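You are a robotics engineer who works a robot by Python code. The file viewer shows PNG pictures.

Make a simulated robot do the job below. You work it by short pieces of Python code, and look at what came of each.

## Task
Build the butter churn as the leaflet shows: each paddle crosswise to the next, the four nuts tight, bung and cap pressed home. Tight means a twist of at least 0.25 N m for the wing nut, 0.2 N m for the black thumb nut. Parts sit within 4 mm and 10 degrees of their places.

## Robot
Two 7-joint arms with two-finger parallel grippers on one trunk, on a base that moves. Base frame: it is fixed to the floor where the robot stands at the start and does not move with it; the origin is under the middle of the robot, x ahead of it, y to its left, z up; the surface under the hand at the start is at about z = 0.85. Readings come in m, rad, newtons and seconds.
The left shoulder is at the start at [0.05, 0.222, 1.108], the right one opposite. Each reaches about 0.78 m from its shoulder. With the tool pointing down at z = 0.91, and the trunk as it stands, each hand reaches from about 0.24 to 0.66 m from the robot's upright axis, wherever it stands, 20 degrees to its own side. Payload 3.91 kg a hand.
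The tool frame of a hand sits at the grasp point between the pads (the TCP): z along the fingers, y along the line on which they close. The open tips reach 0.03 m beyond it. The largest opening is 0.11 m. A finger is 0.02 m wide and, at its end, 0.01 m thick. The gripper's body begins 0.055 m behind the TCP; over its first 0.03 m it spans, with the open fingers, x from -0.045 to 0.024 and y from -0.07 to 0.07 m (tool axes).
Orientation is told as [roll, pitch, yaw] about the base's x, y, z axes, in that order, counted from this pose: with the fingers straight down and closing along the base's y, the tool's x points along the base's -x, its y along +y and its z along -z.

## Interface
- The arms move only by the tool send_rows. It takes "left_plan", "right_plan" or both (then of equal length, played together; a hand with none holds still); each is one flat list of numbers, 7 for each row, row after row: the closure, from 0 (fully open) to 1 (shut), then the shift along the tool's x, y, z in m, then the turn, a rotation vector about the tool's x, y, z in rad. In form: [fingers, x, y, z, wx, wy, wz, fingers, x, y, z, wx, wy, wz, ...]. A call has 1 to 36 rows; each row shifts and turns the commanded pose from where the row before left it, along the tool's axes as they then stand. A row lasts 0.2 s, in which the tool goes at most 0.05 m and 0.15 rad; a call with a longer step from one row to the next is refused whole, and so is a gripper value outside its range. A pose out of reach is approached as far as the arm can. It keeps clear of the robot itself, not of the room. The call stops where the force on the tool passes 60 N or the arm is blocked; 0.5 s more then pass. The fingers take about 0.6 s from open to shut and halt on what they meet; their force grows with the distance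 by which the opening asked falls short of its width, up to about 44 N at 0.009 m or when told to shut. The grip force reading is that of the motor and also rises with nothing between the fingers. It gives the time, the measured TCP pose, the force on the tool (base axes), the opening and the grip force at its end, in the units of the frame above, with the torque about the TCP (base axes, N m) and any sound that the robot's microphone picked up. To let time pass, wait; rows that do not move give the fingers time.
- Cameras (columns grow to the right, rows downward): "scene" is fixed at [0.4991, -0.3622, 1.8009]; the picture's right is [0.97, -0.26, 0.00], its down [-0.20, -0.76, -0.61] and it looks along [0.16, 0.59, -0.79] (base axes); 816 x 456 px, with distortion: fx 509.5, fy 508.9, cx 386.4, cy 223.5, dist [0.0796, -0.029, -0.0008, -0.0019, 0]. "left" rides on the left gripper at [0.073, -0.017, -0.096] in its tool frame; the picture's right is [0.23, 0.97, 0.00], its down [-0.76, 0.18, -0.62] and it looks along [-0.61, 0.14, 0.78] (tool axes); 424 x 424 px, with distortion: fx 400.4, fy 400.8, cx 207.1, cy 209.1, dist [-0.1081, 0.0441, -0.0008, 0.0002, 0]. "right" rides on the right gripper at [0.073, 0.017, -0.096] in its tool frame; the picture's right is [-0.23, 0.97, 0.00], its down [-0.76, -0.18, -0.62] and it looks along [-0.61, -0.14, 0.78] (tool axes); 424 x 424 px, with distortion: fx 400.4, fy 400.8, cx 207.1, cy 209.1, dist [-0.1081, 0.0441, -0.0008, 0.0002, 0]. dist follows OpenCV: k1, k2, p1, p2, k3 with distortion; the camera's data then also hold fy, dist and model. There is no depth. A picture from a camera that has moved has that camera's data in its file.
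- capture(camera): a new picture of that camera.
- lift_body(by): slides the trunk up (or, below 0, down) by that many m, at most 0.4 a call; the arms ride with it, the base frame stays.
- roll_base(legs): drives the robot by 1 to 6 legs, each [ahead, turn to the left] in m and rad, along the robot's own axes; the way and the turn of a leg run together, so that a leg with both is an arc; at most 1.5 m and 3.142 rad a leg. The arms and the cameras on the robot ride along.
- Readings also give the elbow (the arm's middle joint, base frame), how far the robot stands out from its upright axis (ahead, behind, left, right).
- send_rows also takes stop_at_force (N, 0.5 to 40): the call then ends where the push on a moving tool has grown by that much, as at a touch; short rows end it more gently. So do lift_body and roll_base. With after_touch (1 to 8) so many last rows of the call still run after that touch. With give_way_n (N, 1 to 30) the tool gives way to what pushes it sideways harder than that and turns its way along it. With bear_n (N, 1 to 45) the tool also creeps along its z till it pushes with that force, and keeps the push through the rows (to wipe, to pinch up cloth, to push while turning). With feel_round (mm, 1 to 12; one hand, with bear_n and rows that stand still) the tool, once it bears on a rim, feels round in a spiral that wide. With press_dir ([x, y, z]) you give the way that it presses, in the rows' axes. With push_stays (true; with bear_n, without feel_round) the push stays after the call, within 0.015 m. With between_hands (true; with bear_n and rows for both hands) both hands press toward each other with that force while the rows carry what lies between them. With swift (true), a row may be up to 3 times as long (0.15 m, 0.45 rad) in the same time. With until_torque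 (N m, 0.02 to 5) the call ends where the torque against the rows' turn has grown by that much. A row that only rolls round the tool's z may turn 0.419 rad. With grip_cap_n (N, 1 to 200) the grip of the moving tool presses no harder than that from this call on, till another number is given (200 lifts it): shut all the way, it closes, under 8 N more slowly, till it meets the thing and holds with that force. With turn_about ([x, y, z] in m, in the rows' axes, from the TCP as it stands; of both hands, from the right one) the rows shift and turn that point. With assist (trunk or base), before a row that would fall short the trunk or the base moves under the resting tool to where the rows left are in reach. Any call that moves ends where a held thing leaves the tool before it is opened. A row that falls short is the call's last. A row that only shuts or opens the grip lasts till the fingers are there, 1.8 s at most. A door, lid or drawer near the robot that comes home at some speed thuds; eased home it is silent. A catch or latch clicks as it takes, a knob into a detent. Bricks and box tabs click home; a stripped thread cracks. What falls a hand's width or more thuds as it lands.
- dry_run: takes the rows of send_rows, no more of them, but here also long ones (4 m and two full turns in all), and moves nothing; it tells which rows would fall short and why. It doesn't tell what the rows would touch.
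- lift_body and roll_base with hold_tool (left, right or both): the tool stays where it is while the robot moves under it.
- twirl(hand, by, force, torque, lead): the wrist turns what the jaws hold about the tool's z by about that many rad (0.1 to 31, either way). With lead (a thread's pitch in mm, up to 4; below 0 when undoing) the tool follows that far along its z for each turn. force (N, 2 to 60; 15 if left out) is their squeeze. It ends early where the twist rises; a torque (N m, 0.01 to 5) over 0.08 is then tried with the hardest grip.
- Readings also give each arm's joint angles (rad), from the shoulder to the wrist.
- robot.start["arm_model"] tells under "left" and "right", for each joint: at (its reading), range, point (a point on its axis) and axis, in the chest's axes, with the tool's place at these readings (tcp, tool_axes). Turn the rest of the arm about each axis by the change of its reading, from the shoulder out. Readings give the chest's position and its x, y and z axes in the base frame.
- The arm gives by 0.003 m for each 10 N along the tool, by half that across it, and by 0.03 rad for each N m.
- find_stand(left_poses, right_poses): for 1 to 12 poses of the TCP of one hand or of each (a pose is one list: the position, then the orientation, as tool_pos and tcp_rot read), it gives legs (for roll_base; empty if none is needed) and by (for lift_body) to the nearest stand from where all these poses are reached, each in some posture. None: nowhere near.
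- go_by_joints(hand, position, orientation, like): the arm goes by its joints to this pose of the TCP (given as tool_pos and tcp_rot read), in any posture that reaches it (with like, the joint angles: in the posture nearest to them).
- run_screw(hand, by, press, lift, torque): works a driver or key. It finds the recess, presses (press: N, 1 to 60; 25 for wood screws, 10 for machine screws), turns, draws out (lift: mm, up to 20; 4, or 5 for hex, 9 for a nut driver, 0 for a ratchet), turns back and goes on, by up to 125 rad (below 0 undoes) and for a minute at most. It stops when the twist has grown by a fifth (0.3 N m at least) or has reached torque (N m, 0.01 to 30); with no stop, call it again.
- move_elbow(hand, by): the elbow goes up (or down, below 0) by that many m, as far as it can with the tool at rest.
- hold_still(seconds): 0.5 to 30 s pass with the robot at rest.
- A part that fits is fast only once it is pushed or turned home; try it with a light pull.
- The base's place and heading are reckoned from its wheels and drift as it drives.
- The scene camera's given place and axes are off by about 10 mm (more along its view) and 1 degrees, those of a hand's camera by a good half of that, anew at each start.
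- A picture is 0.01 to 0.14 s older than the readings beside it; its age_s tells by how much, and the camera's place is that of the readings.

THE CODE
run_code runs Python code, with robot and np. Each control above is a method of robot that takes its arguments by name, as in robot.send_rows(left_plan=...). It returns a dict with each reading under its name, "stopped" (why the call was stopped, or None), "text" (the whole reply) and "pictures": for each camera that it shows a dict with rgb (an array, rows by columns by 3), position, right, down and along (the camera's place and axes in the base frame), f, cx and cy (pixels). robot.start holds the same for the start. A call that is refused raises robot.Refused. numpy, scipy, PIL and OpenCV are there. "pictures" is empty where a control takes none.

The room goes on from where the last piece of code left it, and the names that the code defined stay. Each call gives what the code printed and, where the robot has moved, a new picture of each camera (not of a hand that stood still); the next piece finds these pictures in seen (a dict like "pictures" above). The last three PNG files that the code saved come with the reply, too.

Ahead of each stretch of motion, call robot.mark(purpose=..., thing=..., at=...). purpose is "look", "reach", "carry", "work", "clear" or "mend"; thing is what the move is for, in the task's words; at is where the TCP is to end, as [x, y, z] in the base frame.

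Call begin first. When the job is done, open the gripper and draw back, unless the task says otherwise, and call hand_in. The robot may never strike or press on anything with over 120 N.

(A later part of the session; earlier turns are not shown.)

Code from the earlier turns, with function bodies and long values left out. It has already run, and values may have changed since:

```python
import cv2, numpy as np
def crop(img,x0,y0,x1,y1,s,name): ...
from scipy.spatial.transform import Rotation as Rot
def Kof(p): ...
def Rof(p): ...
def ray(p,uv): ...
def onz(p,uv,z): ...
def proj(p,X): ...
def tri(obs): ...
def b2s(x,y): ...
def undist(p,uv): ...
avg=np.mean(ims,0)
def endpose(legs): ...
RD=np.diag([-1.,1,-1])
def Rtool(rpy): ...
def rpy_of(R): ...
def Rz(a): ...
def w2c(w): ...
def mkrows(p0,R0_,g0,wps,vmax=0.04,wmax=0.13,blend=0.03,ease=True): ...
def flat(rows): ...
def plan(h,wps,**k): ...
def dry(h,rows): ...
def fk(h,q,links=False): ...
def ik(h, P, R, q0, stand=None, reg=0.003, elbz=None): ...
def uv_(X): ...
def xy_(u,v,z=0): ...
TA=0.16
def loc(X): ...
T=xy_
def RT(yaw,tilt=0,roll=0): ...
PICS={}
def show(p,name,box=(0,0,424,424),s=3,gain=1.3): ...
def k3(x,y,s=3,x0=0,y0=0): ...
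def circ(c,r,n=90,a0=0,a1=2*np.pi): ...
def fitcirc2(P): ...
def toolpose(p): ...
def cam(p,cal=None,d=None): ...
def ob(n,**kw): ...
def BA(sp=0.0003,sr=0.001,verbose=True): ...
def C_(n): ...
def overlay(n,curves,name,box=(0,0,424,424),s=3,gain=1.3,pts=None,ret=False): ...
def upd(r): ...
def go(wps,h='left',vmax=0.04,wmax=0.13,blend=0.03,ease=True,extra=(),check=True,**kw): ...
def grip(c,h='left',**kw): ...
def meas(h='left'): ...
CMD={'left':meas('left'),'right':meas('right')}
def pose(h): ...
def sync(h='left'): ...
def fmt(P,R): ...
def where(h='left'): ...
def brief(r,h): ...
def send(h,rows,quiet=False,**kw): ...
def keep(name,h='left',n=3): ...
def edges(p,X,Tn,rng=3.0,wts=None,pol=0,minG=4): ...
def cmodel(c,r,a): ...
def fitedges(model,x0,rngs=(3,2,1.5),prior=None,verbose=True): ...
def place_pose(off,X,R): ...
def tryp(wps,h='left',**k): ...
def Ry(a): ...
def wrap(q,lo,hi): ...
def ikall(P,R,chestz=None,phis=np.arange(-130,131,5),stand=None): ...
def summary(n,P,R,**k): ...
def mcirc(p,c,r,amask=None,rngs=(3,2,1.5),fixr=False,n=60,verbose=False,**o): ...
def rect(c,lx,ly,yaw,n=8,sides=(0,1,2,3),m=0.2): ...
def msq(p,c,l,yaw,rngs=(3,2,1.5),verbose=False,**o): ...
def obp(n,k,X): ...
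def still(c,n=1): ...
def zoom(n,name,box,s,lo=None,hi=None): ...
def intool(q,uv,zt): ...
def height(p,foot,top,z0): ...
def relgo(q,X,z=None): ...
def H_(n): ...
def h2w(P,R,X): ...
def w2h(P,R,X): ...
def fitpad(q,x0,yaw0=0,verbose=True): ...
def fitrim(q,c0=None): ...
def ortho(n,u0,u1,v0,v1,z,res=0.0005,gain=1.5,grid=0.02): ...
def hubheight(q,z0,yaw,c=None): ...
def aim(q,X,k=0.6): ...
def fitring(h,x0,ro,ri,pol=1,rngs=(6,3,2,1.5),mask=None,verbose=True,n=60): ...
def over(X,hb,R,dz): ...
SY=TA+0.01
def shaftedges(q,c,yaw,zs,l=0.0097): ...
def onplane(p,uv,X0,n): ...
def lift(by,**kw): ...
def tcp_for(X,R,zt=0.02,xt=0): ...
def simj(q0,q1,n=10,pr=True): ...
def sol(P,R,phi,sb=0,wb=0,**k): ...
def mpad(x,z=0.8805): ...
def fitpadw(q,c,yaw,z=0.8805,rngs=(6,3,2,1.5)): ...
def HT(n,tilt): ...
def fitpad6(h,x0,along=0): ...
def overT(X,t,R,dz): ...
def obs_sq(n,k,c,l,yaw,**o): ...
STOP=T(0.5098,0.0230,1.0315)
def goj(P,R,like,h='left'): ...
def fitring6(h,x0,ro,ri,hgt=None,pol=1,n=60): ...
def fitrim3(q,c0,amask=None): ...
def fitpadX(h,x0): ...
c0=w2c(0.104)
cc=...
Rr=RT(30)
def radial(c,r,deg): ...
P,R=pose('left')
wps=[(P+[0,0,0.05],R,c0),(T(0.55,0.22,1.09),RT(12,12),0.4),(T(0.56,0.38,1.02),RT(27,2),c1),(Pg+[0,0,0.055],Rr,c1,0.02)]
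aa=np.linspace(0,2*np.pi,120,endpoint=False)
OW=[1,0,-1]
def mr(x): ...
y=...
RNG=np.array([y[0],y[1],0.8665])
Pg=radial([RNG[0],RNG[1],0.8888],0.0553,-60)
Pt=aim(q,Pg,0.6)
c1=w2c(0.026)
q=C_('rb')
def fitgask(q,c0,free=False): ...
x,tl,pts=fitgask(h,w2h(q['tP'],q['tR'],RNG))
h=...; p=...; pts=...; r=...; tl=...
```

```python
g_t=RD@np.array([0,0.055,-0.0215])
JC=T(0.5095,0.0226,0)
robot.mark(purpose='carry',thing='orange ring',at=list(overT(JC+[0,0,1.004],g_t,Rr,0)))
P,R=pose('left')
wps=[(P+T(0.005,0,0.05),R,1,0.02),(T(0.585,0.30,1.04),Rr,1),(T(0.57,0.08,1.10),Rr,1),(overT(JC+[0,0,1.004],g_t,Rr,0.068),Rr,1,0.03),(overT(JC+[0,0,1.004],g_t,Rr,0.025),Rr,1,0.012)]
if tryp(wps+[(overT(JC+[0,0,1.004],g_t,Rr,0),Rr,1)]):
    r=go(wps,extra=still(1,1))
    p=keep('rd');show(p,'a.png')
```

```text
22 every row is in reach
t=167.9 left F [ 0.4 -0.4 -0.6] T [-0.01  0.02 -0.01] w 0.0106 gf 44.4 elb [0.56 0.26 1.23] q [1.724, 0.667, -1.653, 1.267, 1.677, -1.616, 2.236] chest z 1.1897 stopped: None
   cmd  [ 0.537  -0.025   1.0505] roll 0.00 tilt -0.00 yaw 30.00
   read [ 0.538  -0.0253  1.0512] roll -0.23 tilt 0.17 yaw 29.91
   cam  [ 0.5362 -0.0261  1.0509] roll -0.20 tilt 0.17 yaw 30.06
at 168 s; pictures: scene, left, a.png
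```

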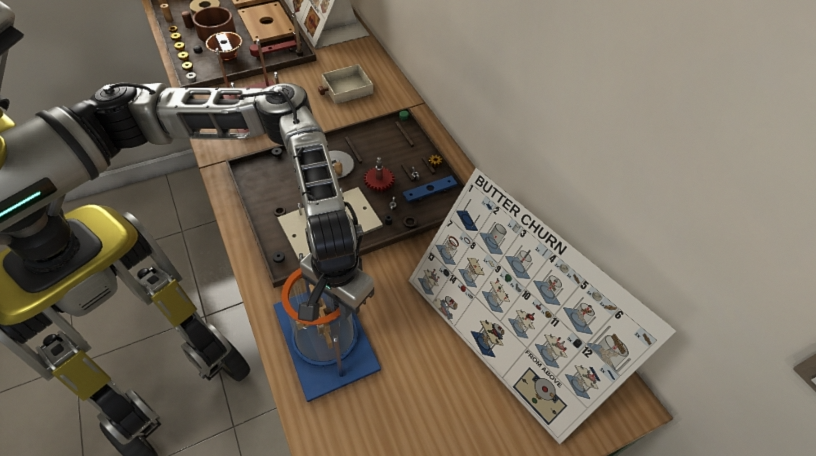

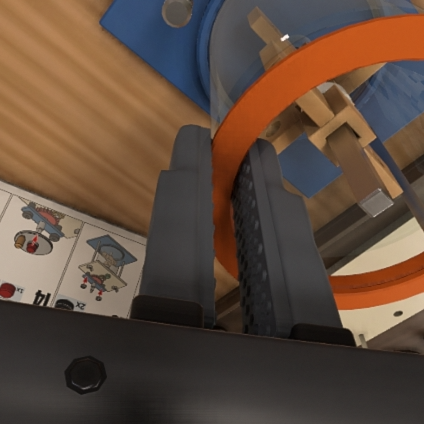

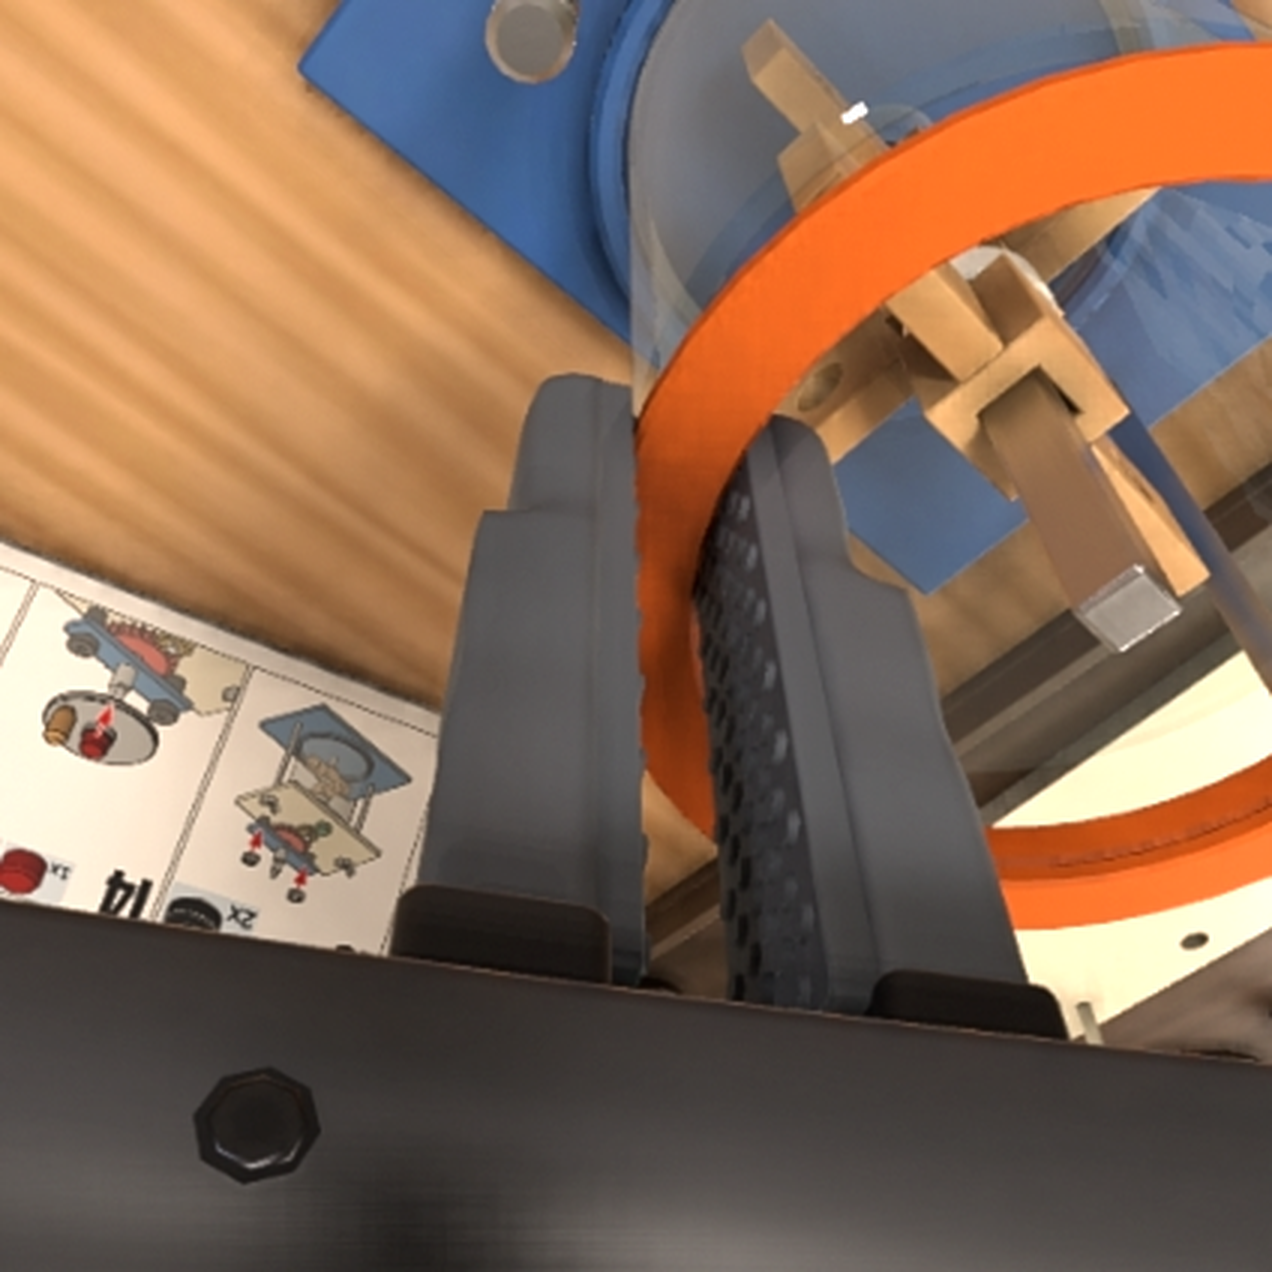

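```python
def fitgask2(h,c0,sig=0.03):
    d=np.degrees(aa)
    sel=[(0.0617,-0.0025,(d>150)&(d<255),-1),(0.0499,0,(d>150)&(d<250),1),(0.0612,0,(d>0)&(d<25)|(d>335),-1),(0.0502,-0.0108,(d>0)&(d<25)|(d>335),1)]
    def m(y):
        Rm=Rot.from_rotvec([y[3]*30,y[4]*30,0]).as_matrix();L=[]
        for rr,z,k,pol in sel:
            X,Tn=cmodel([0,0,z],rr,aa[k]);L.append((h,X@Rm.T+y[:3],Tn@Rm.T,dict(wts=[1,-1,0],pol=pol,minG=4)))
        return L
    y,pts=fitedges(m,[*c0,0,0],rngs=(5,3,2),prior=lambda y:y[3:]*30/sig);return y[:3],np.degrees(y[3:]*30),pts
for k in ['rb','rc','rd']:
    gh,tl,pts=fitgask2(H_(k),[0,0.055,-0.0215]);print(k,gh,tl)
q=C_('rd')
c,l,yw,pts3=msq(q,onz(q,k3(1128,608),1.0315),0.0097,SY,rngs=(3,2,1.5),minG=2);print('shaft top',uv_(c),l,np.degrees(yw-TA))
x,pts4=hubheight(q,0.984,TA+np.pi/2+0.005)
G=h2w(q['tP'],q['tR'],gh);print('ring',uv_(G))
overlay('rd',[circ(JC+[0,0,1.001],0.0578),rect(x[:3],0.022,0.022,x[3]*30,m=0)[0]],'a.png',pts=np.vstack([pts,pts3]))
```

```text
fit n=45 med|e|=0.16
rb [ 0.001   0.0563 -0.023 ] [ 0.1112 -0.9214]
   fit n=54 med|e|=0.19
rc [ 0.0009  0.0561 -0.0227] [ 0.7768 -0.1416]
   fit n=54 med|e|=0.17
rd [ 0.0011  0.056  -0.023 ] [ 0.1642 -0.4213]
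shaft top [0.5079 0.0205 1.0315] 0.010076996315707836 0.6365482506313952
   fit n=128 med|e|=0.19
hub [0.5081 0.0231 0.9821] 89.9414981249409
ring [0.5091 0.0229 1.0276]
at 168 s; pictures: a.png
```

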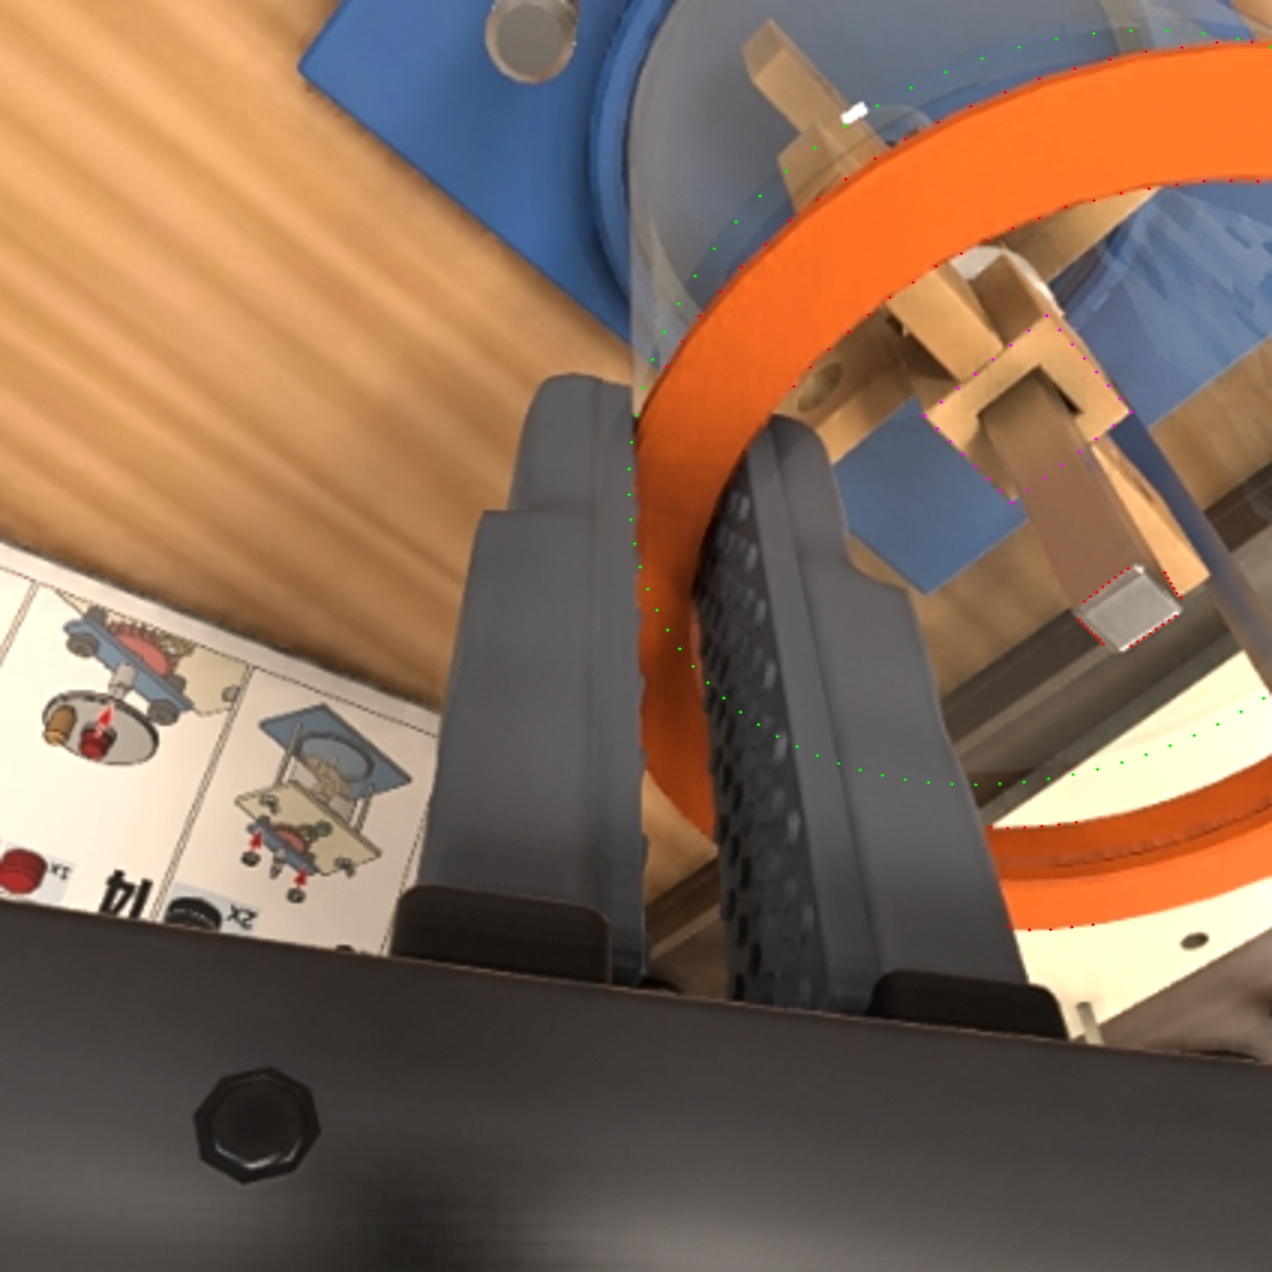

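```python
P,R=pose('left');d=T(-0.0006,-0.0003,0);z0=meas()[0][2]
r=go([(P+d+[0,0,-0.013],R,1,0.005),(P+d+[0,0,-0.031],R,1,0.0025)],stop_at_force=4,blend=0,ease=False)
print('went down',z0-meas()[0][2])
p=keep('re');gh2,tl,pts=fitgask2(H_('re'),gh);print(gh2,tl);show(p,'a.png')
```

```text
t=169.8 left F [ 0.3  0.2 -0.1] T [ 0.03  0.01 -0.02] w 0.0106 gf 44.1 elb [0.56 0.26 1.22] q [1.686, 0.67, -1.656, 1.278, 1.656, -1.583, 2.244] chest z 1.1897 stopped: stopped in row 7 (left hand): the force on the tool changed by as much as was asked; the commanded pose now lies on the row's line, as far along as the tool got
    stopped in row 7 (left hand): the force on the tool changed by as much as was asked; the commanded pose now lies on the row's line, as far along as the tool got
   cmd  [ 0.5351 -0.0261  1.0327] roll -0.13 tilt 0.19 yaw 29.95
   read [ 0.5357 -0.0271  1.0327] roll -0.11 tilt 0.17 yaw 29.91
   cam  [ 0.5345 -0.0251  1.0326] roll -0.15 tilt 0.20 yaw 29.99
went down 0.01837101558864629
   fit n=54 med|e|=0.18
[ 0.0011  0.0562 -0.0232] [ 0.2693 -0.4041]
at 170 s; pictures: scene, left, a.png
```

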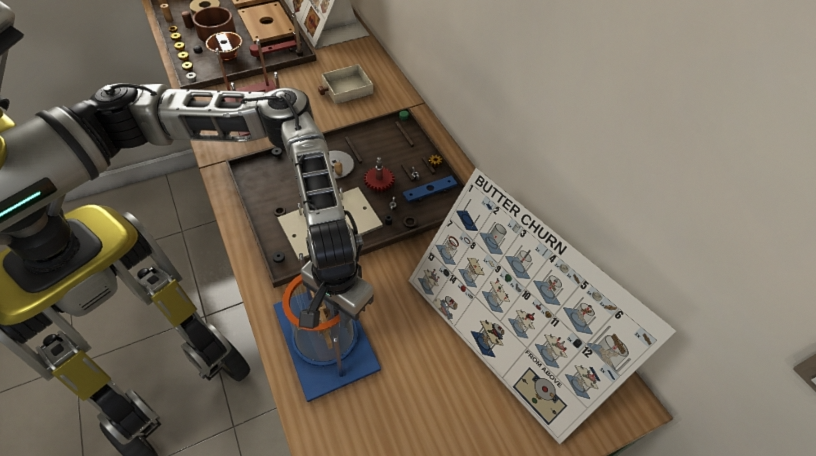

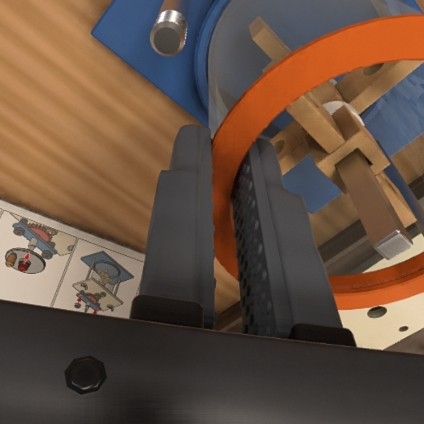

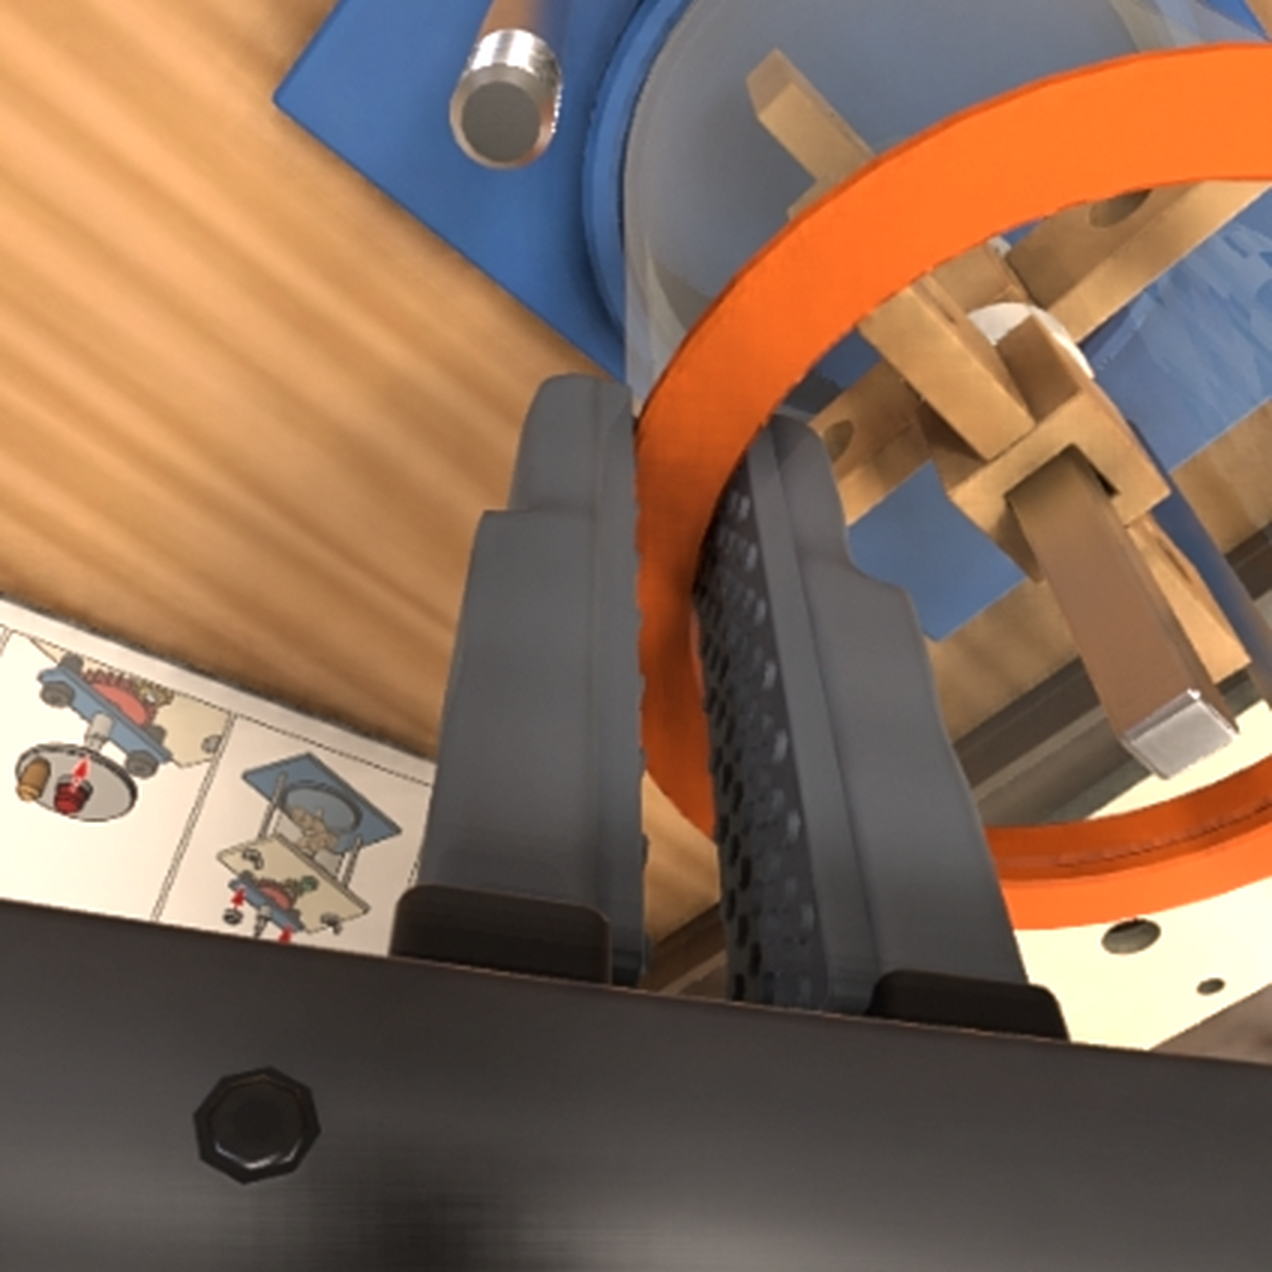

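```python
import inspect
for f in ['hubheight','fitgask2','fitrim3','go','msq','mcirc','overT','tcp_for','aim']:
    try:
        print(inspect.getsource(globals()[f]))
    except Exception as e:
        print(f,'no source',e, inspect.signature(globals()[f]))
print(list(PICS.keys()))
print(where())
show(PICS['re'],'a.png',None,2)
```

```text
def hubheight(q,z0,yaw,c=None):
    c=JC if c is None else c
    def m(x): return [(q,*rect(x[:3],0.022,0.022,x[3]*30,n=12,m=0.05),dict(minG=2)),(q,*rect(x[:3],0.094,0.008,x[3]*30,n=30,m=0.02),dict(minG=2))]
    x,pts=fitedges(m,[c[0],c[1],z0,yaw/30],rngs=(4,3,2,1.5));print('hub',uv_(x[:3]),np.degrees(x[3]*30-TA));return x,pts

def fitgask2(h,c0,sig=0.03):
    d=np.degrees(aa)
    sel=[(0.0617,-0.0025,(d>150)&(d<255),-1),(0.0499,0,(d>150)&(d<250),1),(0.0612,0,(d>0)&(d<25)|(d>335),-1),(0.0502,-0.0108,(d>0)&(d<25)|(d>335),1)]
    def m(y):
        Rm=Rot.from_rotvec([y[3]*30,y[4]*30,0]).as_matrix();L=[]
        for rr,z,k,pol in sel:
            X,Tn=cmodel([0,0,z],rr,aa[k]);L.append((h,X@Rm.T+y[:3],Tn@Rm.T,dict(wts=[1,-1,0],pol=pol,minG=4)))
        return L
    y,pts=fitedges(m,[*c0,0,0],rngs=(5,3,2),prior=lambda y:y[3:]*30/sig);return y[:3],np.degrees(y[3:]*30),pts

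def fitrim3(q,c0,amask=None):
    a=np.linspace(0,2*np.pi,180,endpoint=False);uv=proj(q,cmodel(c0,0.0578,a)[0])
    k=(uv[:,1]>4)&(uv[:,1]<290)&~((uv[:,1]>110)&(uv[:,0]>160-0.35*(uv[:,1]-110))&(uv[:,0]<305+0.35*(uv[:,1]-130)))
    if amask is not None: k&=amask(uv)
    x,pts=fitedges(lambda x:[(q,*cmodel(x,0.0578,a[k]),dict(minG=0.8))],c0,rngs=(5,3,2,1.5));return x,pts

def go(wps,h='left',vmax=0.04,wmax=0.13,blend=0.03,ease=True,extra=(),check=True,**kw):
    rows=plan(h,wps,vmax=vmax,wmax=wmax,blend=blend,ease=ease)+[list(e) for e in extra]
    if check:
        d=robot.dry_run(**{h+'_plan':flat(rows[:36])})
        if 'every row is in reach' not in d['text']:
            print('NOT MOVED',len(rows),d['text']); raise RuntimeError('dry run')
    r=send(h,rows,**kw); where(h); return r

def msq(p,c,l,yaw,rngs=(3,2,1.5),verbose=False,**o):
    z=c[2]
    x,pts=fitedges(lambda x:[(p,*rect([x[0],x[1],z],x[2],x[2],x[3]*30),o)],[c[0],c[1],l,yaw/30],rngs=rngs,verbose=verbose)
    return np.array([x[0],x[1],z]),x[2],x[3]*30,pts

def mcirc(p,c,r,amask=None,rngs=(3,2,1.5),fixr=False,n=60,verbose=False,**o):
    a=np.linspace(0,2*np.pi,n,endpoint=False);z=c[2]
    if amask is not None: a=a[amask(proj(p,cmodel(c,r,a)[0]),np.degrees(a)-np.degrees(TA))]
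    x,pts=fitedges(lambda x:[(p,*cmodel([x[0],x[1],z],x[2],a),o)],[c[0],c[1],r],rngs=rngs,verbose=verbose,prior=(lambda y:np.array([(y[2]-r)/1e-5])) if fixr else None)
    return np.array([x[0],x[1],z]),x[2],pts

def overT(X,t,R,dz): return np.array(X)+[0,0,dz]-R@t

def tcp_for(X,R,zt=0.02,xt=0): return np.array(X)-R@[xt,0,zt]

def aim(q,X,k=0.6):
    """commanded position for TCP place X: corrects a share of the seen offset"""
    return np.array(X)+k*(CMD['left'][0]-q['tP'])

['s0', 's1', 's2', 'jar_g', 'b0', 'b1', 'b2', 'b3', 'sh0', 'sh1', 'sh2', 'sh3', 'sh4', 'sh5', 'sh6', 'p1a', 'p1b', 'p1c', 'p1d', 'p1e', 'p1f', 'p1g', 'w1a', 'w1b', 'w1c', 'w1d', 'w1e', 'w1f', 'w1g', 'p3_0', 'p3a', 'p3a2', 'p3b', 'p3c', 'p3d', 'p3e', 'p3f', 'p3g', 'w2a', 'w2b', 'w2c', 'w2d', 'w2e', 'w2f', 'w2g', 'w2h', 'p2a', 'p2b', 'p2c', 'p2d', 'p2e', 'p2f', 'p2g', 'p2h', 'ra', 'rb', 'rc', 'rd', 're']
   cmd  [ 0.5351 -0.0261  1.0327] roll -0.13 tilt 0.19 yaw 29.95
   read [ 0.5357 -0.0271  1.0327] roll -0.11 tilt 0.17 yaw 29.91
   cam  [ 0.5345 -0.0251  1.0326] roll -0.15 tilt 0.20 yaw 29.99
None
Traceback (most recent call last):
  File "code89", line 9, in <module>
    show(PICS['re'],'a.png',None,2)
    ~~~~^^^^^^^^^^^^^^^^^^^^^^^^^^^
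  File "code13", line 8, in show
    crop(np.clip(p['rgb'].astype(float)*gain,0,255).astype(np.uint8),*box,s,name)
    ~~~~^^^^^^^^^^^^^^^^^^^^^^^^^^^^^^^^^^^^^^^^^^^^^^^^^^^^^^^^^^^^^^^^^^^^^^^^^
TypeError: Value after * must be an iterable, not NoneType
at 170 s; pictures: none, as the robot has not moved
```

```python
show(PICS['re'],'a.png',(0,0,424,424),2)
show(seen['scene'],'b.png',(100,100,500,400),2.5)
```

```text
at 170 s; pictures: a.png, b.png
```

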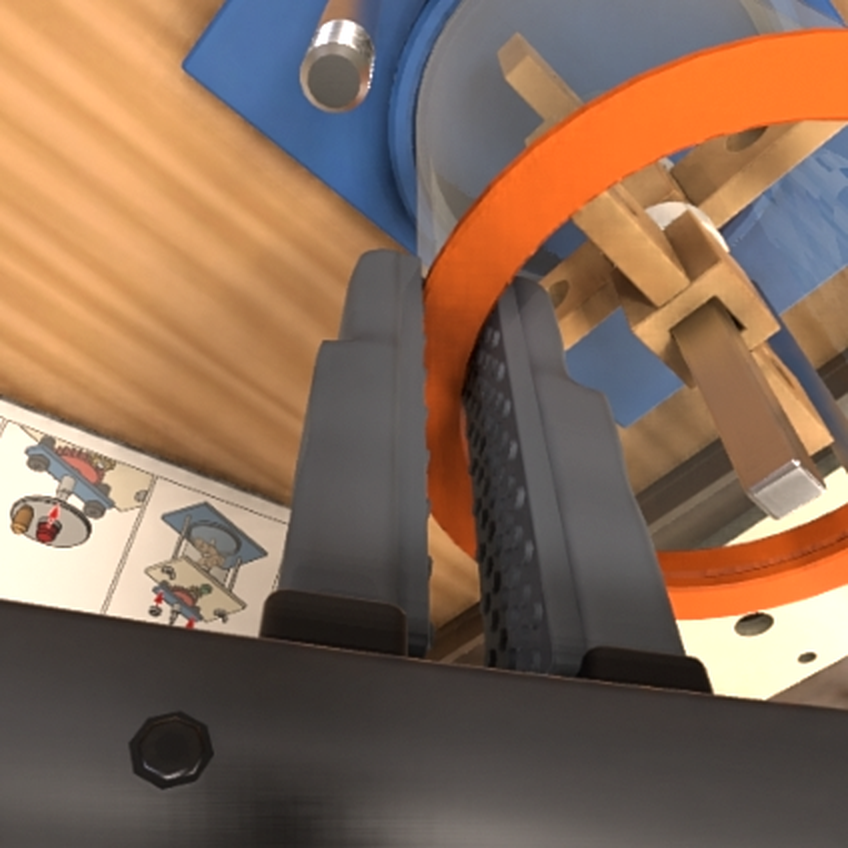

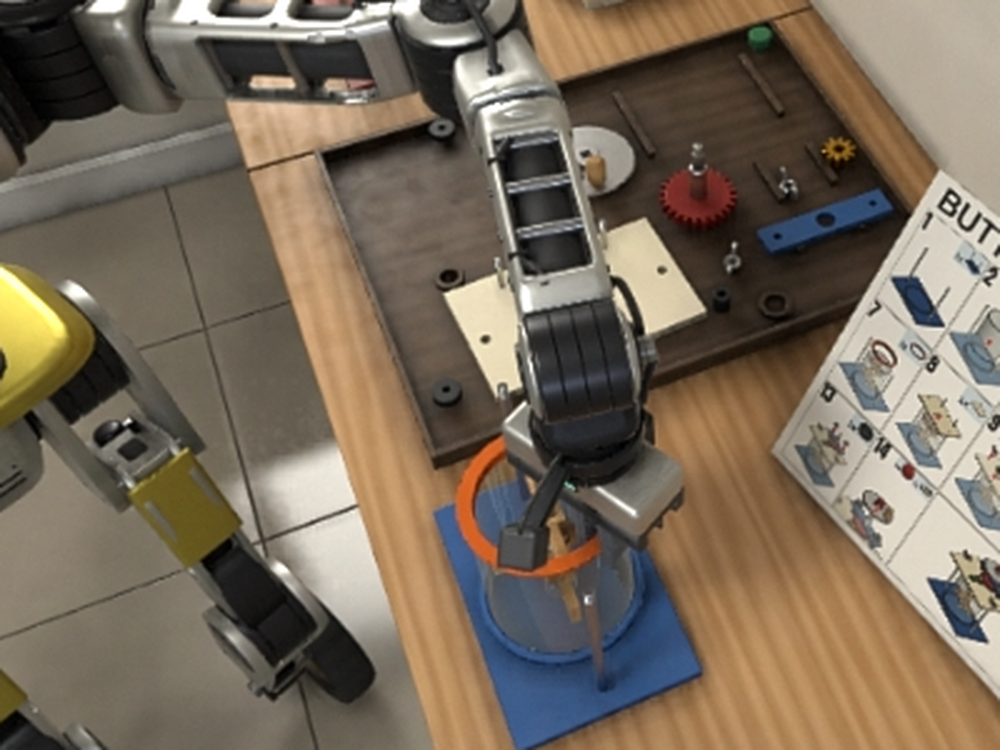

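```python
q=C_('re');h=H_('re')
g2,tl,pts=fitgask2(h,gh);print('ring in hand',g2,tl, 'old',gh)
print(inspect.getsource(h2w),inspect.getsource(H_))
print('JC',uv_(JC),'STOP',uv_(STOP))
for n in ['rc','rd','re']:
    qq=C_(n);hh=H_(n)
    g,t,_=fitgask2(hh,gh)
    gw=qq['tP']+qq['tR']@(hh['tR'].T@g)
    s=msq(qq,STOP,0.010,TA+0.01)
    print(n,'tP',uv_(qq['tP']),'ring',uv_(gw),t,'shaft',uv_(s[0]),s[1],np.degrees(s[2]-TA))
    try:
        x,_=hubheight(qq,0.984,TA+np.pi/2)
    except Exception as e: print(e)
    try:
        x,_=fitrim3(qq,np.array([JC[0],JC[1],1.001]));print('rim',uv_(x))
    except Exception as e: print(e)
overlay('re',[cmodel([JC[0],JC[1],1.001],0.0578,np.linspace(0,2*np.pi,180))[0],cmodel(gw,0.0617,np.linspace(0,2*np.pi,180))[0],rect(s[0],0.01,0.01,s[2])[0]],'a.png',(150,0,424,330),3.5)
```

```text
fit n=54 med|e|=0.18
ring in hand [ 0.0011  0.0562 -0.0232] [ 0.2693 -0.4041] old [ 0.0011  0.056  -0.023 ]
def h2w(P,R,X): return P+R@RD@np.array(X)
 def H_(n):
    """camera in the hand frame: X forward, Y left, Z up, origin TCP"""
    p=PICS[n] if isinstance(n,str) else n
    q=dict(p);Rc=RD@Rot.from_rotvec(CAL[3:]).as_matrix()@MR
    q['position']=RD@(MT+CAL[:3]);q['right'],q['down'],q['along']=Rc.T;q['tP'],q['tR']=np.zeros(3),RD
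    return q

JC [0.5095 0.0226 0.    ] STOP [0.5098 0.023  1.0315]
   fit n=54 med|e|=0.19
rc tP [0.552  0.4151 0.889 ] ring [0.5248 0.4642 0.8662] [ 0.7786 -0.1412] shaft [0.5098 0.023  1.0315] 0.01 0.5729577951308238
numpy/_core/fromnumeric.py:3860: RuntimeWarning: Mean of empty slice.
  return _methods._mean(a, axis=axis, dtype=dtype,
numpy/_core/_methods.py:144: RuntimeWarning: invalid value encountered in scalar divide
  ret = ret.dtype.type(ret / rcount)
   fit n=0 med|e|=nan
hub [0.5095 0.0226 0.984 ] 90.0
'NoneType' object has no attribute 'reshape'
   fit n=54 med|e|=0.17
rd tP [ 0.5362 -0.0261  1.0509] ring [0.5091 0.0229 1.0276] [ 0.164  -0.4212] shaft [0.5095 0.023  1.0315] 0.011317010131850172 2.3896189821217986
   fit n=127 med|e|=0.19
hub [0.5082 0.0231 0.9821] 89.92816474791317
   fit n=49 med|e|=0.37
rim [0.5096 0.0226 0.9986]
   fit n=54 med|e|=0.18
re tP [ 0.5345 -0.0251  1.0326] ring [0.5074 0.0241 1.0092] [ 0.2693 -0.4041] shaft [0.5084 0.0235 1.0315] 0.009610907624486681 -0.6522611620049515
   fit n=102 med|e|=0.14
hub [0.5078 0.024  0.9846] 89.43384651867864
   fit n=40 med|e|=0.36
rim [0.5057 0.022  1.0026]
at 170 s; pictures: a.png
```

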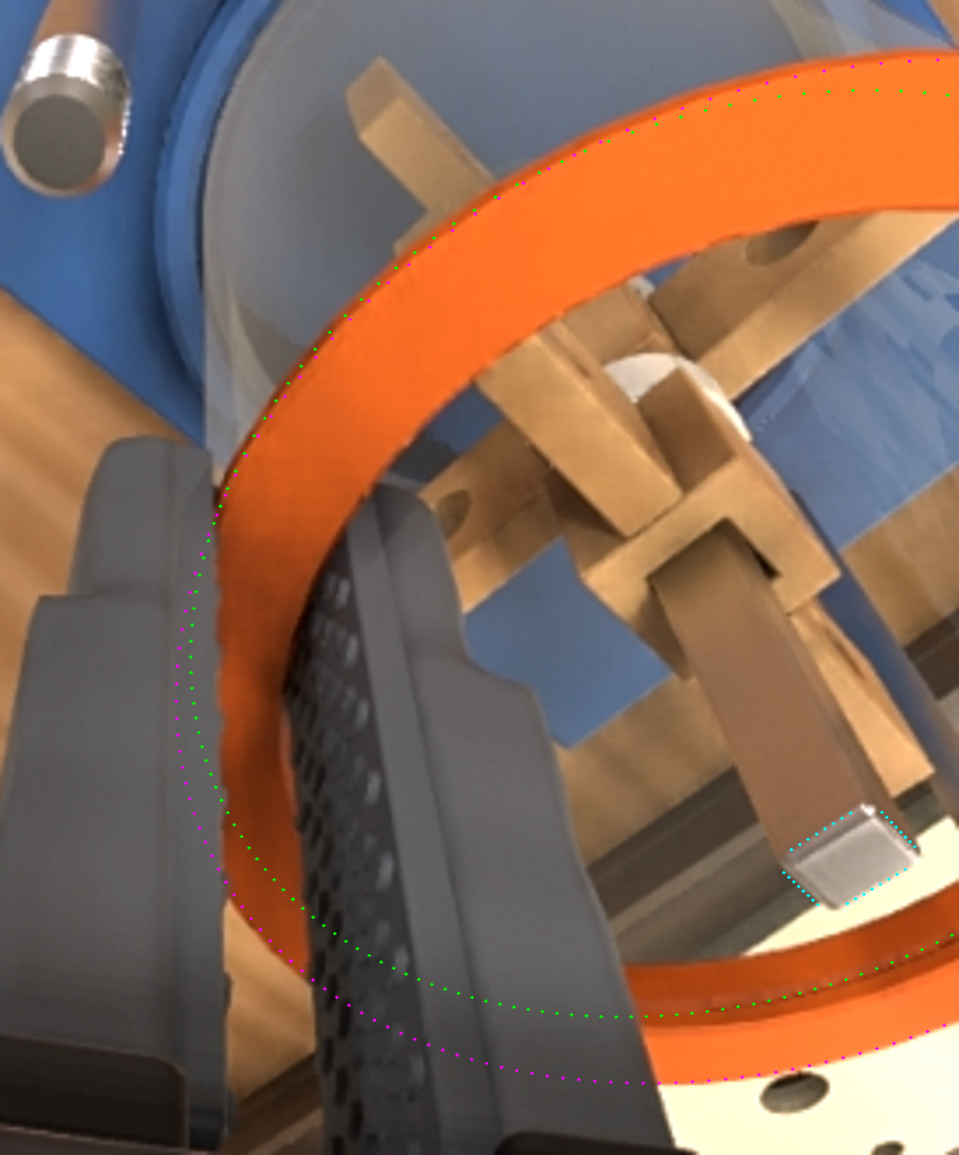

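```python
P,R=pose('left');d=T(0.0013,-0.0005,0)
robot.mark(purpose='carry',thing='orange ring',at=list(P+d+[0,0,-0.008]))
r=go([(P+d+[0,0,0.0005],R,1.0),(P+d+[0,0,-0.010],R,1.0,0.003)],blend=0,ease=False,stop_at_force=4)
keep('rf');q=C_('rf');h=H_('rf')
g,t,_=fitgask2(h,gh);gw=q['tP']+q['tR']@(h['tR'].T@g);print('ring',uv_(gw),t)
x,_=hubheight(q,0.984,TA+np.pi/2);s=msq(q,STOP,0.010,TA+0.01);print(uv_(s[0]))
show(PICS['rf'],'a.png',(150,0,424,330),3)
```

```text
t=171.0 left F [-0.6 -0.4  1.2] T [-0.    0.04  0.  ] w 0.0106 gf 44.0 elb [0.56 0.26 1.21] q [1.681, 0.668, -1.651, 1.265, 1.656, -1.581, 2.232] chest z 1.1896 stopped: stopped in row 3 (left hand): the force on the tool changed by as much as was asked; the commanded pose now lies on the row's line, as far along as the tool got
    stopped in row 3 (left hand): the force on the tool changed by as much as was asked; the commanded pose now lies on the row's line, as far along as the tool got
   cmd  [ 0.5369 -0.0273  1.0313] roll -0.17 tilt -0.08 yaw 29.85
   read [ 0.537  -0.0271  1.0306] roll -0.17 tilt -0.06 yaw 29.91
   cam  [ 0.5368 -0.0275  1.0319] roll -0.16 tilt -0.11 yaw 29.79
   fit n=54 med|e|=0.16
ring [0.5099 0.0217 1.0085] [ 0.2276 -0.3829]
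   fit n=102 med|e|=0.15
hub [0.5084 0.0218 0.984 ] 90.34850094500213
[0.5101 0.0235 1.0315]
at 171 s; pictures: scene, a.png
```

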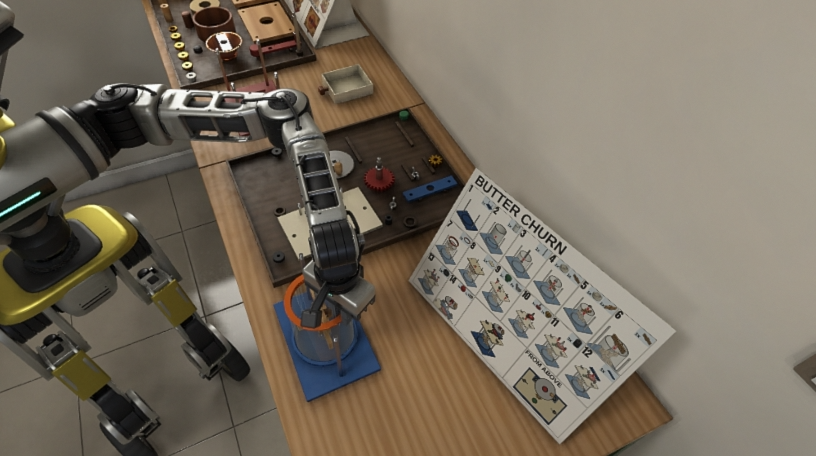

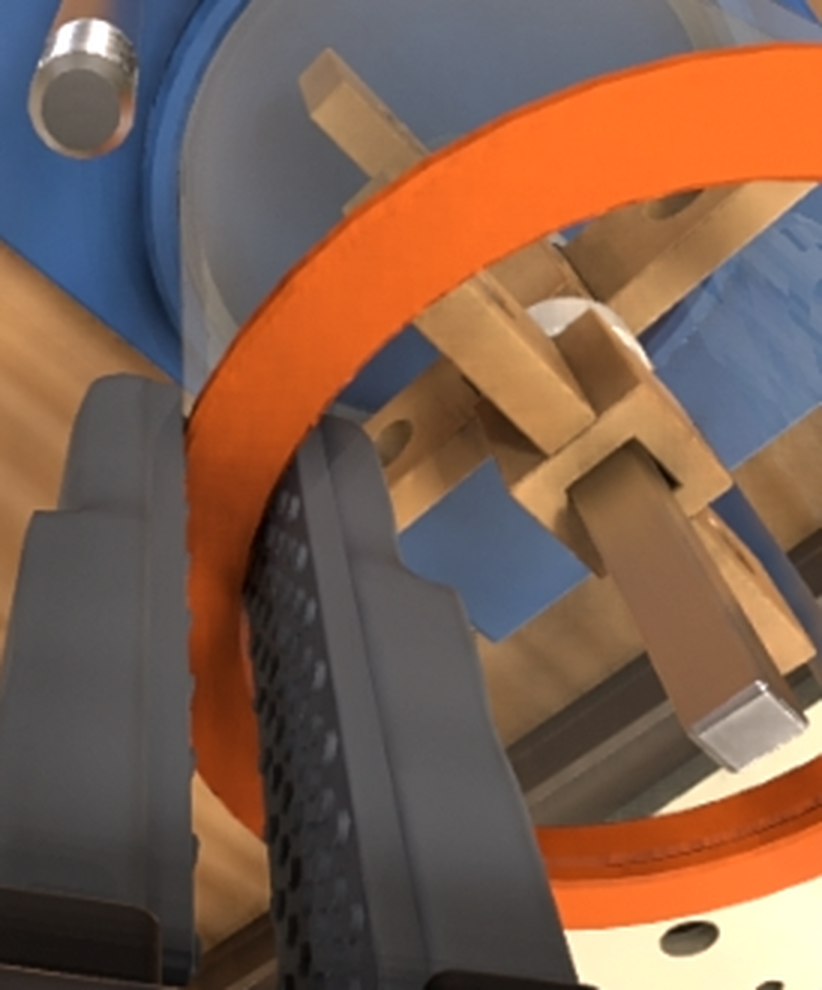

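```python
P,R=pose('left')
robot.mark(purpose='work',thing='orange ring',at=list(P+[0,0,-0.004]))
r=send('left',still(1.0,6),bear_n=5,push_stays=True);where()
F=[];Tq=[]
for i in range(12):
    rr=robot.capture(camera='scene');F.append(rr['left_force']);Tq.append(rr['left_wrist_torque'])
F=np.array(F);Tq=np.array(Tq);print(uv_(F.mean(0)),F.std(0),uv_(Tq.mean(0)),Tq.std(0))
keep('rg');q=C_('rg');h=H_('rg')
g,t,_=fitgask2(h,gh);gw=q['tP']+q['tR']@(h['tR'].T@g);print('ring',uv_(gw),t)
x,_=hubheight(q,0.984,TA+np.pi/2)
show(PICS['rg'],'a.png',(150,0,424,330),3)
```

```text
t=172.6 left F [-0.9  1.7  0.1] T [-0.02  0.   -0.02] w 0.0106 gf 43.5 elb [0.56 0.26 1.22] q [1.67, 0.668, -1.653, 1.265, 1.653, -1.573, 2.229] chest z 1.1897 stopped: None
   cmd  [ 0.5379 -0.0272  1.0256] roll -0.03 tilt -0.12 yaw 29.86
   read [ 0.5393 -0.0269  1.026 ] roll -0.11 tilt -0.11 yaw 29.91
   cam  [ 0.5364 -0.0276  1.0251] roll 0.05 tilt -0.13 yaw 29.81
Traceback (most recent call last):
  File "code94", line 6, in <module>
    rr=robot.capture(camera='scene');F.append(rr['left_force']);Tq.append(rr['left_wrist_torque'])
                                              ~~^^^^^^^^^^^^^^
KeyError: 'left_force'
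at 173 s; pictures: scene, left
```

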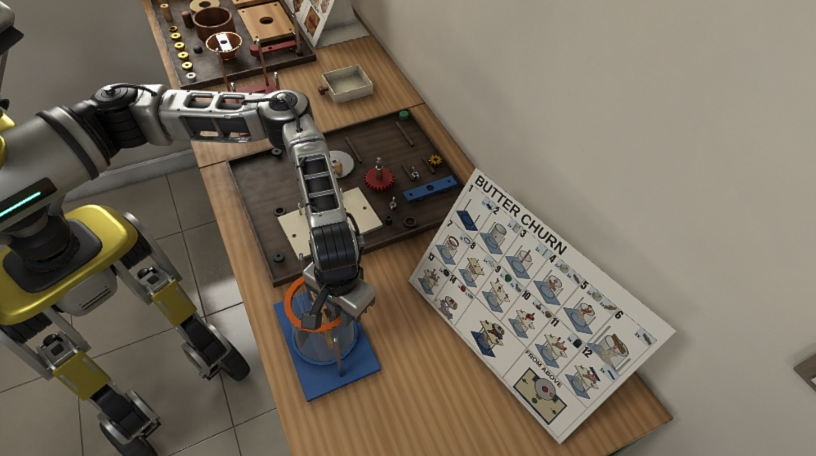

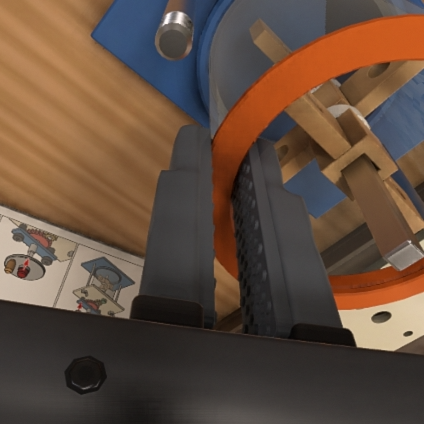

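```python
print(r['text'])
P,R=pose('left')
r=go([(P+[0,0,-0.005],R,1.0,0.002)],blend=0,ease=False,stop_at_force=5)
keep('rg');q=C_('rg');h=H_('rg')
g,t,_=fitgask2(h,gh);gw=q['tP']+q['tR']@(h['tR'].T@g);print('ring',uv_(gw),t)
x,_=hubheight(q,0.984,TA+np.pi/2)
show(PICS['rg'],'a.png',(150,0,424,330),3)
```

```text
t: 172.6
left_tool_pos: [0.5367, 0.0594, 1.026]
left_tcp_rot: [-0.002, 0.002, 0.682]
left_force: [-1.2, 1.5, 0.1]
left_mean force: [-0.47, 0.53, 1.56]
left_still pressing with: 5
left_wrist_torque: [-0.02, 0.0, -0.02]
left_grip_width: 0.0106
left_grasp_force: 43.5
left_joint angles: [1.67, 0.668, -1.653, 1.265, 1.653, -1.573, 2.229]
left_elbow: [0.5116, 0.3466, 1.2151]
right_tool_pos: [0.0022, 0.044, 1.199]
right_tcp_rot: [-0.002, 0.004, 0.194]
right_force: [0.3, 0.7, -0.4]
right_mean force: [0.12, -0.18, 0.16]
right_wrist_torque: [0.02, 0.0, 0.01]
right_grip_width: 0.1098
right_grasp_force: 0.1
right_joint angles: [2.04, 0.988, -1.218, 2.271, -0.85, 1.929, -2.826]
right_elbow: [-0.232, -0.0708, 1.2809]
left joints allow a turn about the tool's z of: [5.236, -0.698]
trunk travel left (down, up): [-0.432, 0.051]
robot x, y, heading: [0.0216, 0.3598, -0.958]
stands out: [0.602, 0.293, 0.455, 0.525]
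chest position: [0.0209, 0.3623, 1.1897]
chest axes: [[0.5766, -0.8171, 0.0003], [0.8171, 0.5766, 0.0001], [-0.0003, 0.0002, 1.0]]
t=173.7 left F [0.2 2.2 0.4] T [ 0.05 -0.01 -0.01] w 0.0106 gf 44.0 elb [0.56 0.26 1.21] q [1.669, 0.661, -1.653, 1.257, 1.649, -1.58, 2.229] chest z 1.1897 stopped: stopped in row 3 (left hand): the force on the tool changed by as much as was asked; the commanded pose now lies on the row's line, as far along as the tool got
    stopped in row 3 (left hand): the force on the tool changed by as much as was asked; the commanded pose now lies on the row's line, as far along as the tool got
   cmd  [ 0.5376 -0.0278  1.0251] roll 0.29 tilt 0.19 yaw 29.84
   read [ 0.5376 -0.0282  1.0253] roll 0.34 tilt 0.11 yaw 29.85
   cam  [ 0.5377 -0.0274  1.0249] roll 0.24 tilt 0.27 yaw 29.82
   fit n=54 med|e|=0.18
ring [0.5108 0.022  1.002 ] [ 0.2753 -0.3045]
   fit n=97 med|e|=0.18
hub [0.5097 0.0219 0.9836] 90.27362543903564
at 174 s; pictures: scene, a.png
```

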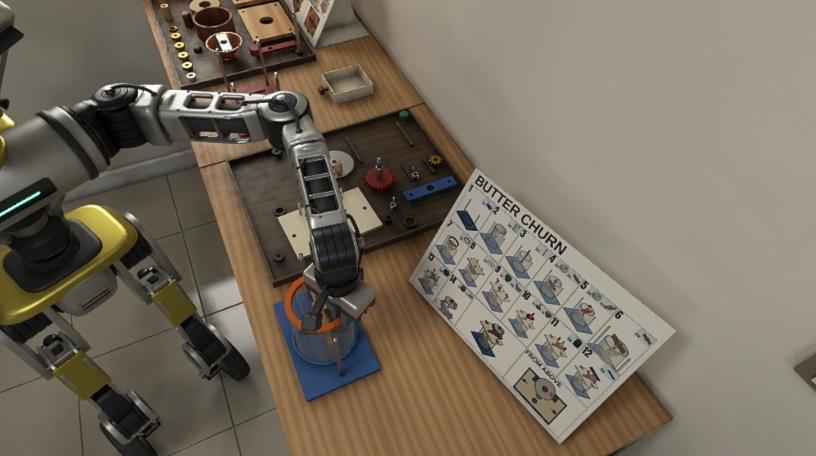

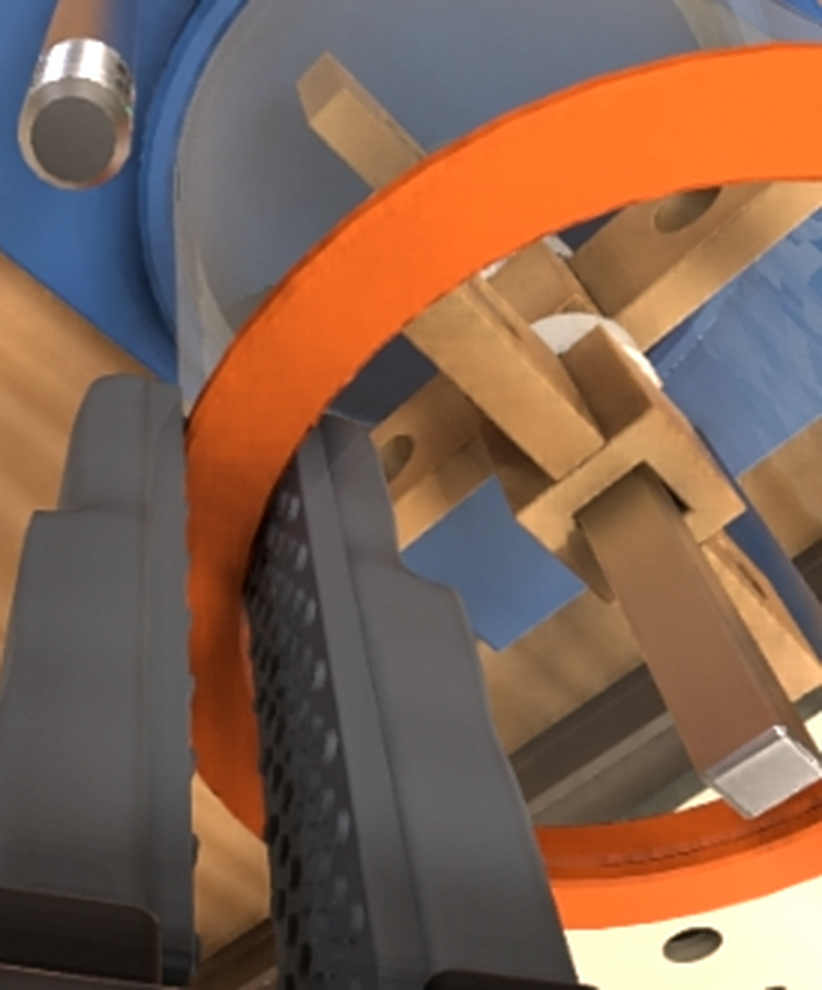

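```python
LC=T(0.616,0.287,0.867)
cand=[]
for n in PICS:
    try:
        q=C_(n)
    except Exception as e: continue
    X=np.array([T(.7245,.230,.867),T(.715,.361,.867),T(.506,.347,.867),T(.515,.216,.867),LC])
    d=(X-q['position'])@q['along']
    if (d<0.02).any(): continue
    uv=proj(q,X)
    ok=(uv[:,0]>0)&(uv[:,0]<424)&(uv[:,1]>0)&(uv[:,1]<300)
    if ok.sum()>=1: print(n,ok.astype(int),uv[-1].round(),np.round(d[-1],3))
show(seen['scene'],'b.png',(230,130,470,290),4.5)
```

```text
s0 [1 0 0 0 0] [235. -49.] 0.328
s1 [1 1 0 0 0] [ 99. -29.] 0.308
sh0 [0 1 0 0 0] [-101.  -16.] 0.268
p1a [0 1 0 0 0] [-22. -26.] 0.133
p1b [0 1 0 0 0] [-112.  -10.] 0.1
p1c [0 1 0 0 0] [-111.  -11.] 0.1
p3d [1 0 0 0 0] [458. 110.] 0.377
p3e [1 0 0 0 0] [474. 139.] 0.361
p3f [1 0 0 0 0] [502. 217.] 0.315
p3g [1 0 0 0 0] [502. 217.] 0.316
w2a [0 0 1 0 0] [103. 333.] 0.245
w2b [0 0 1 0 0] [ 84. 440.] 0.19
w2c [0 0 1 0 0] [142. 386.] 0.218
w2d [0 0 1 0 0] [112. 457.] 0.181
w2e [0 0 1 0 0] [110. 460.] 0.182
p2d [1 0 0 0 0] [477. 103.] 0.364
p2e [1 0 0 0 0] [484. 121.] 0.351
p2f [1 0 0 0 0] [485. 124.] 0.348
p2g [1 0 0 0 0] [496. 150.] 0.336
p2h [1 0 0 0 0] [496. 150.] 0.336
rd [0 0 0 0 1] [372. 300.] 0.426
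at 174 s; pictures: b.png
```

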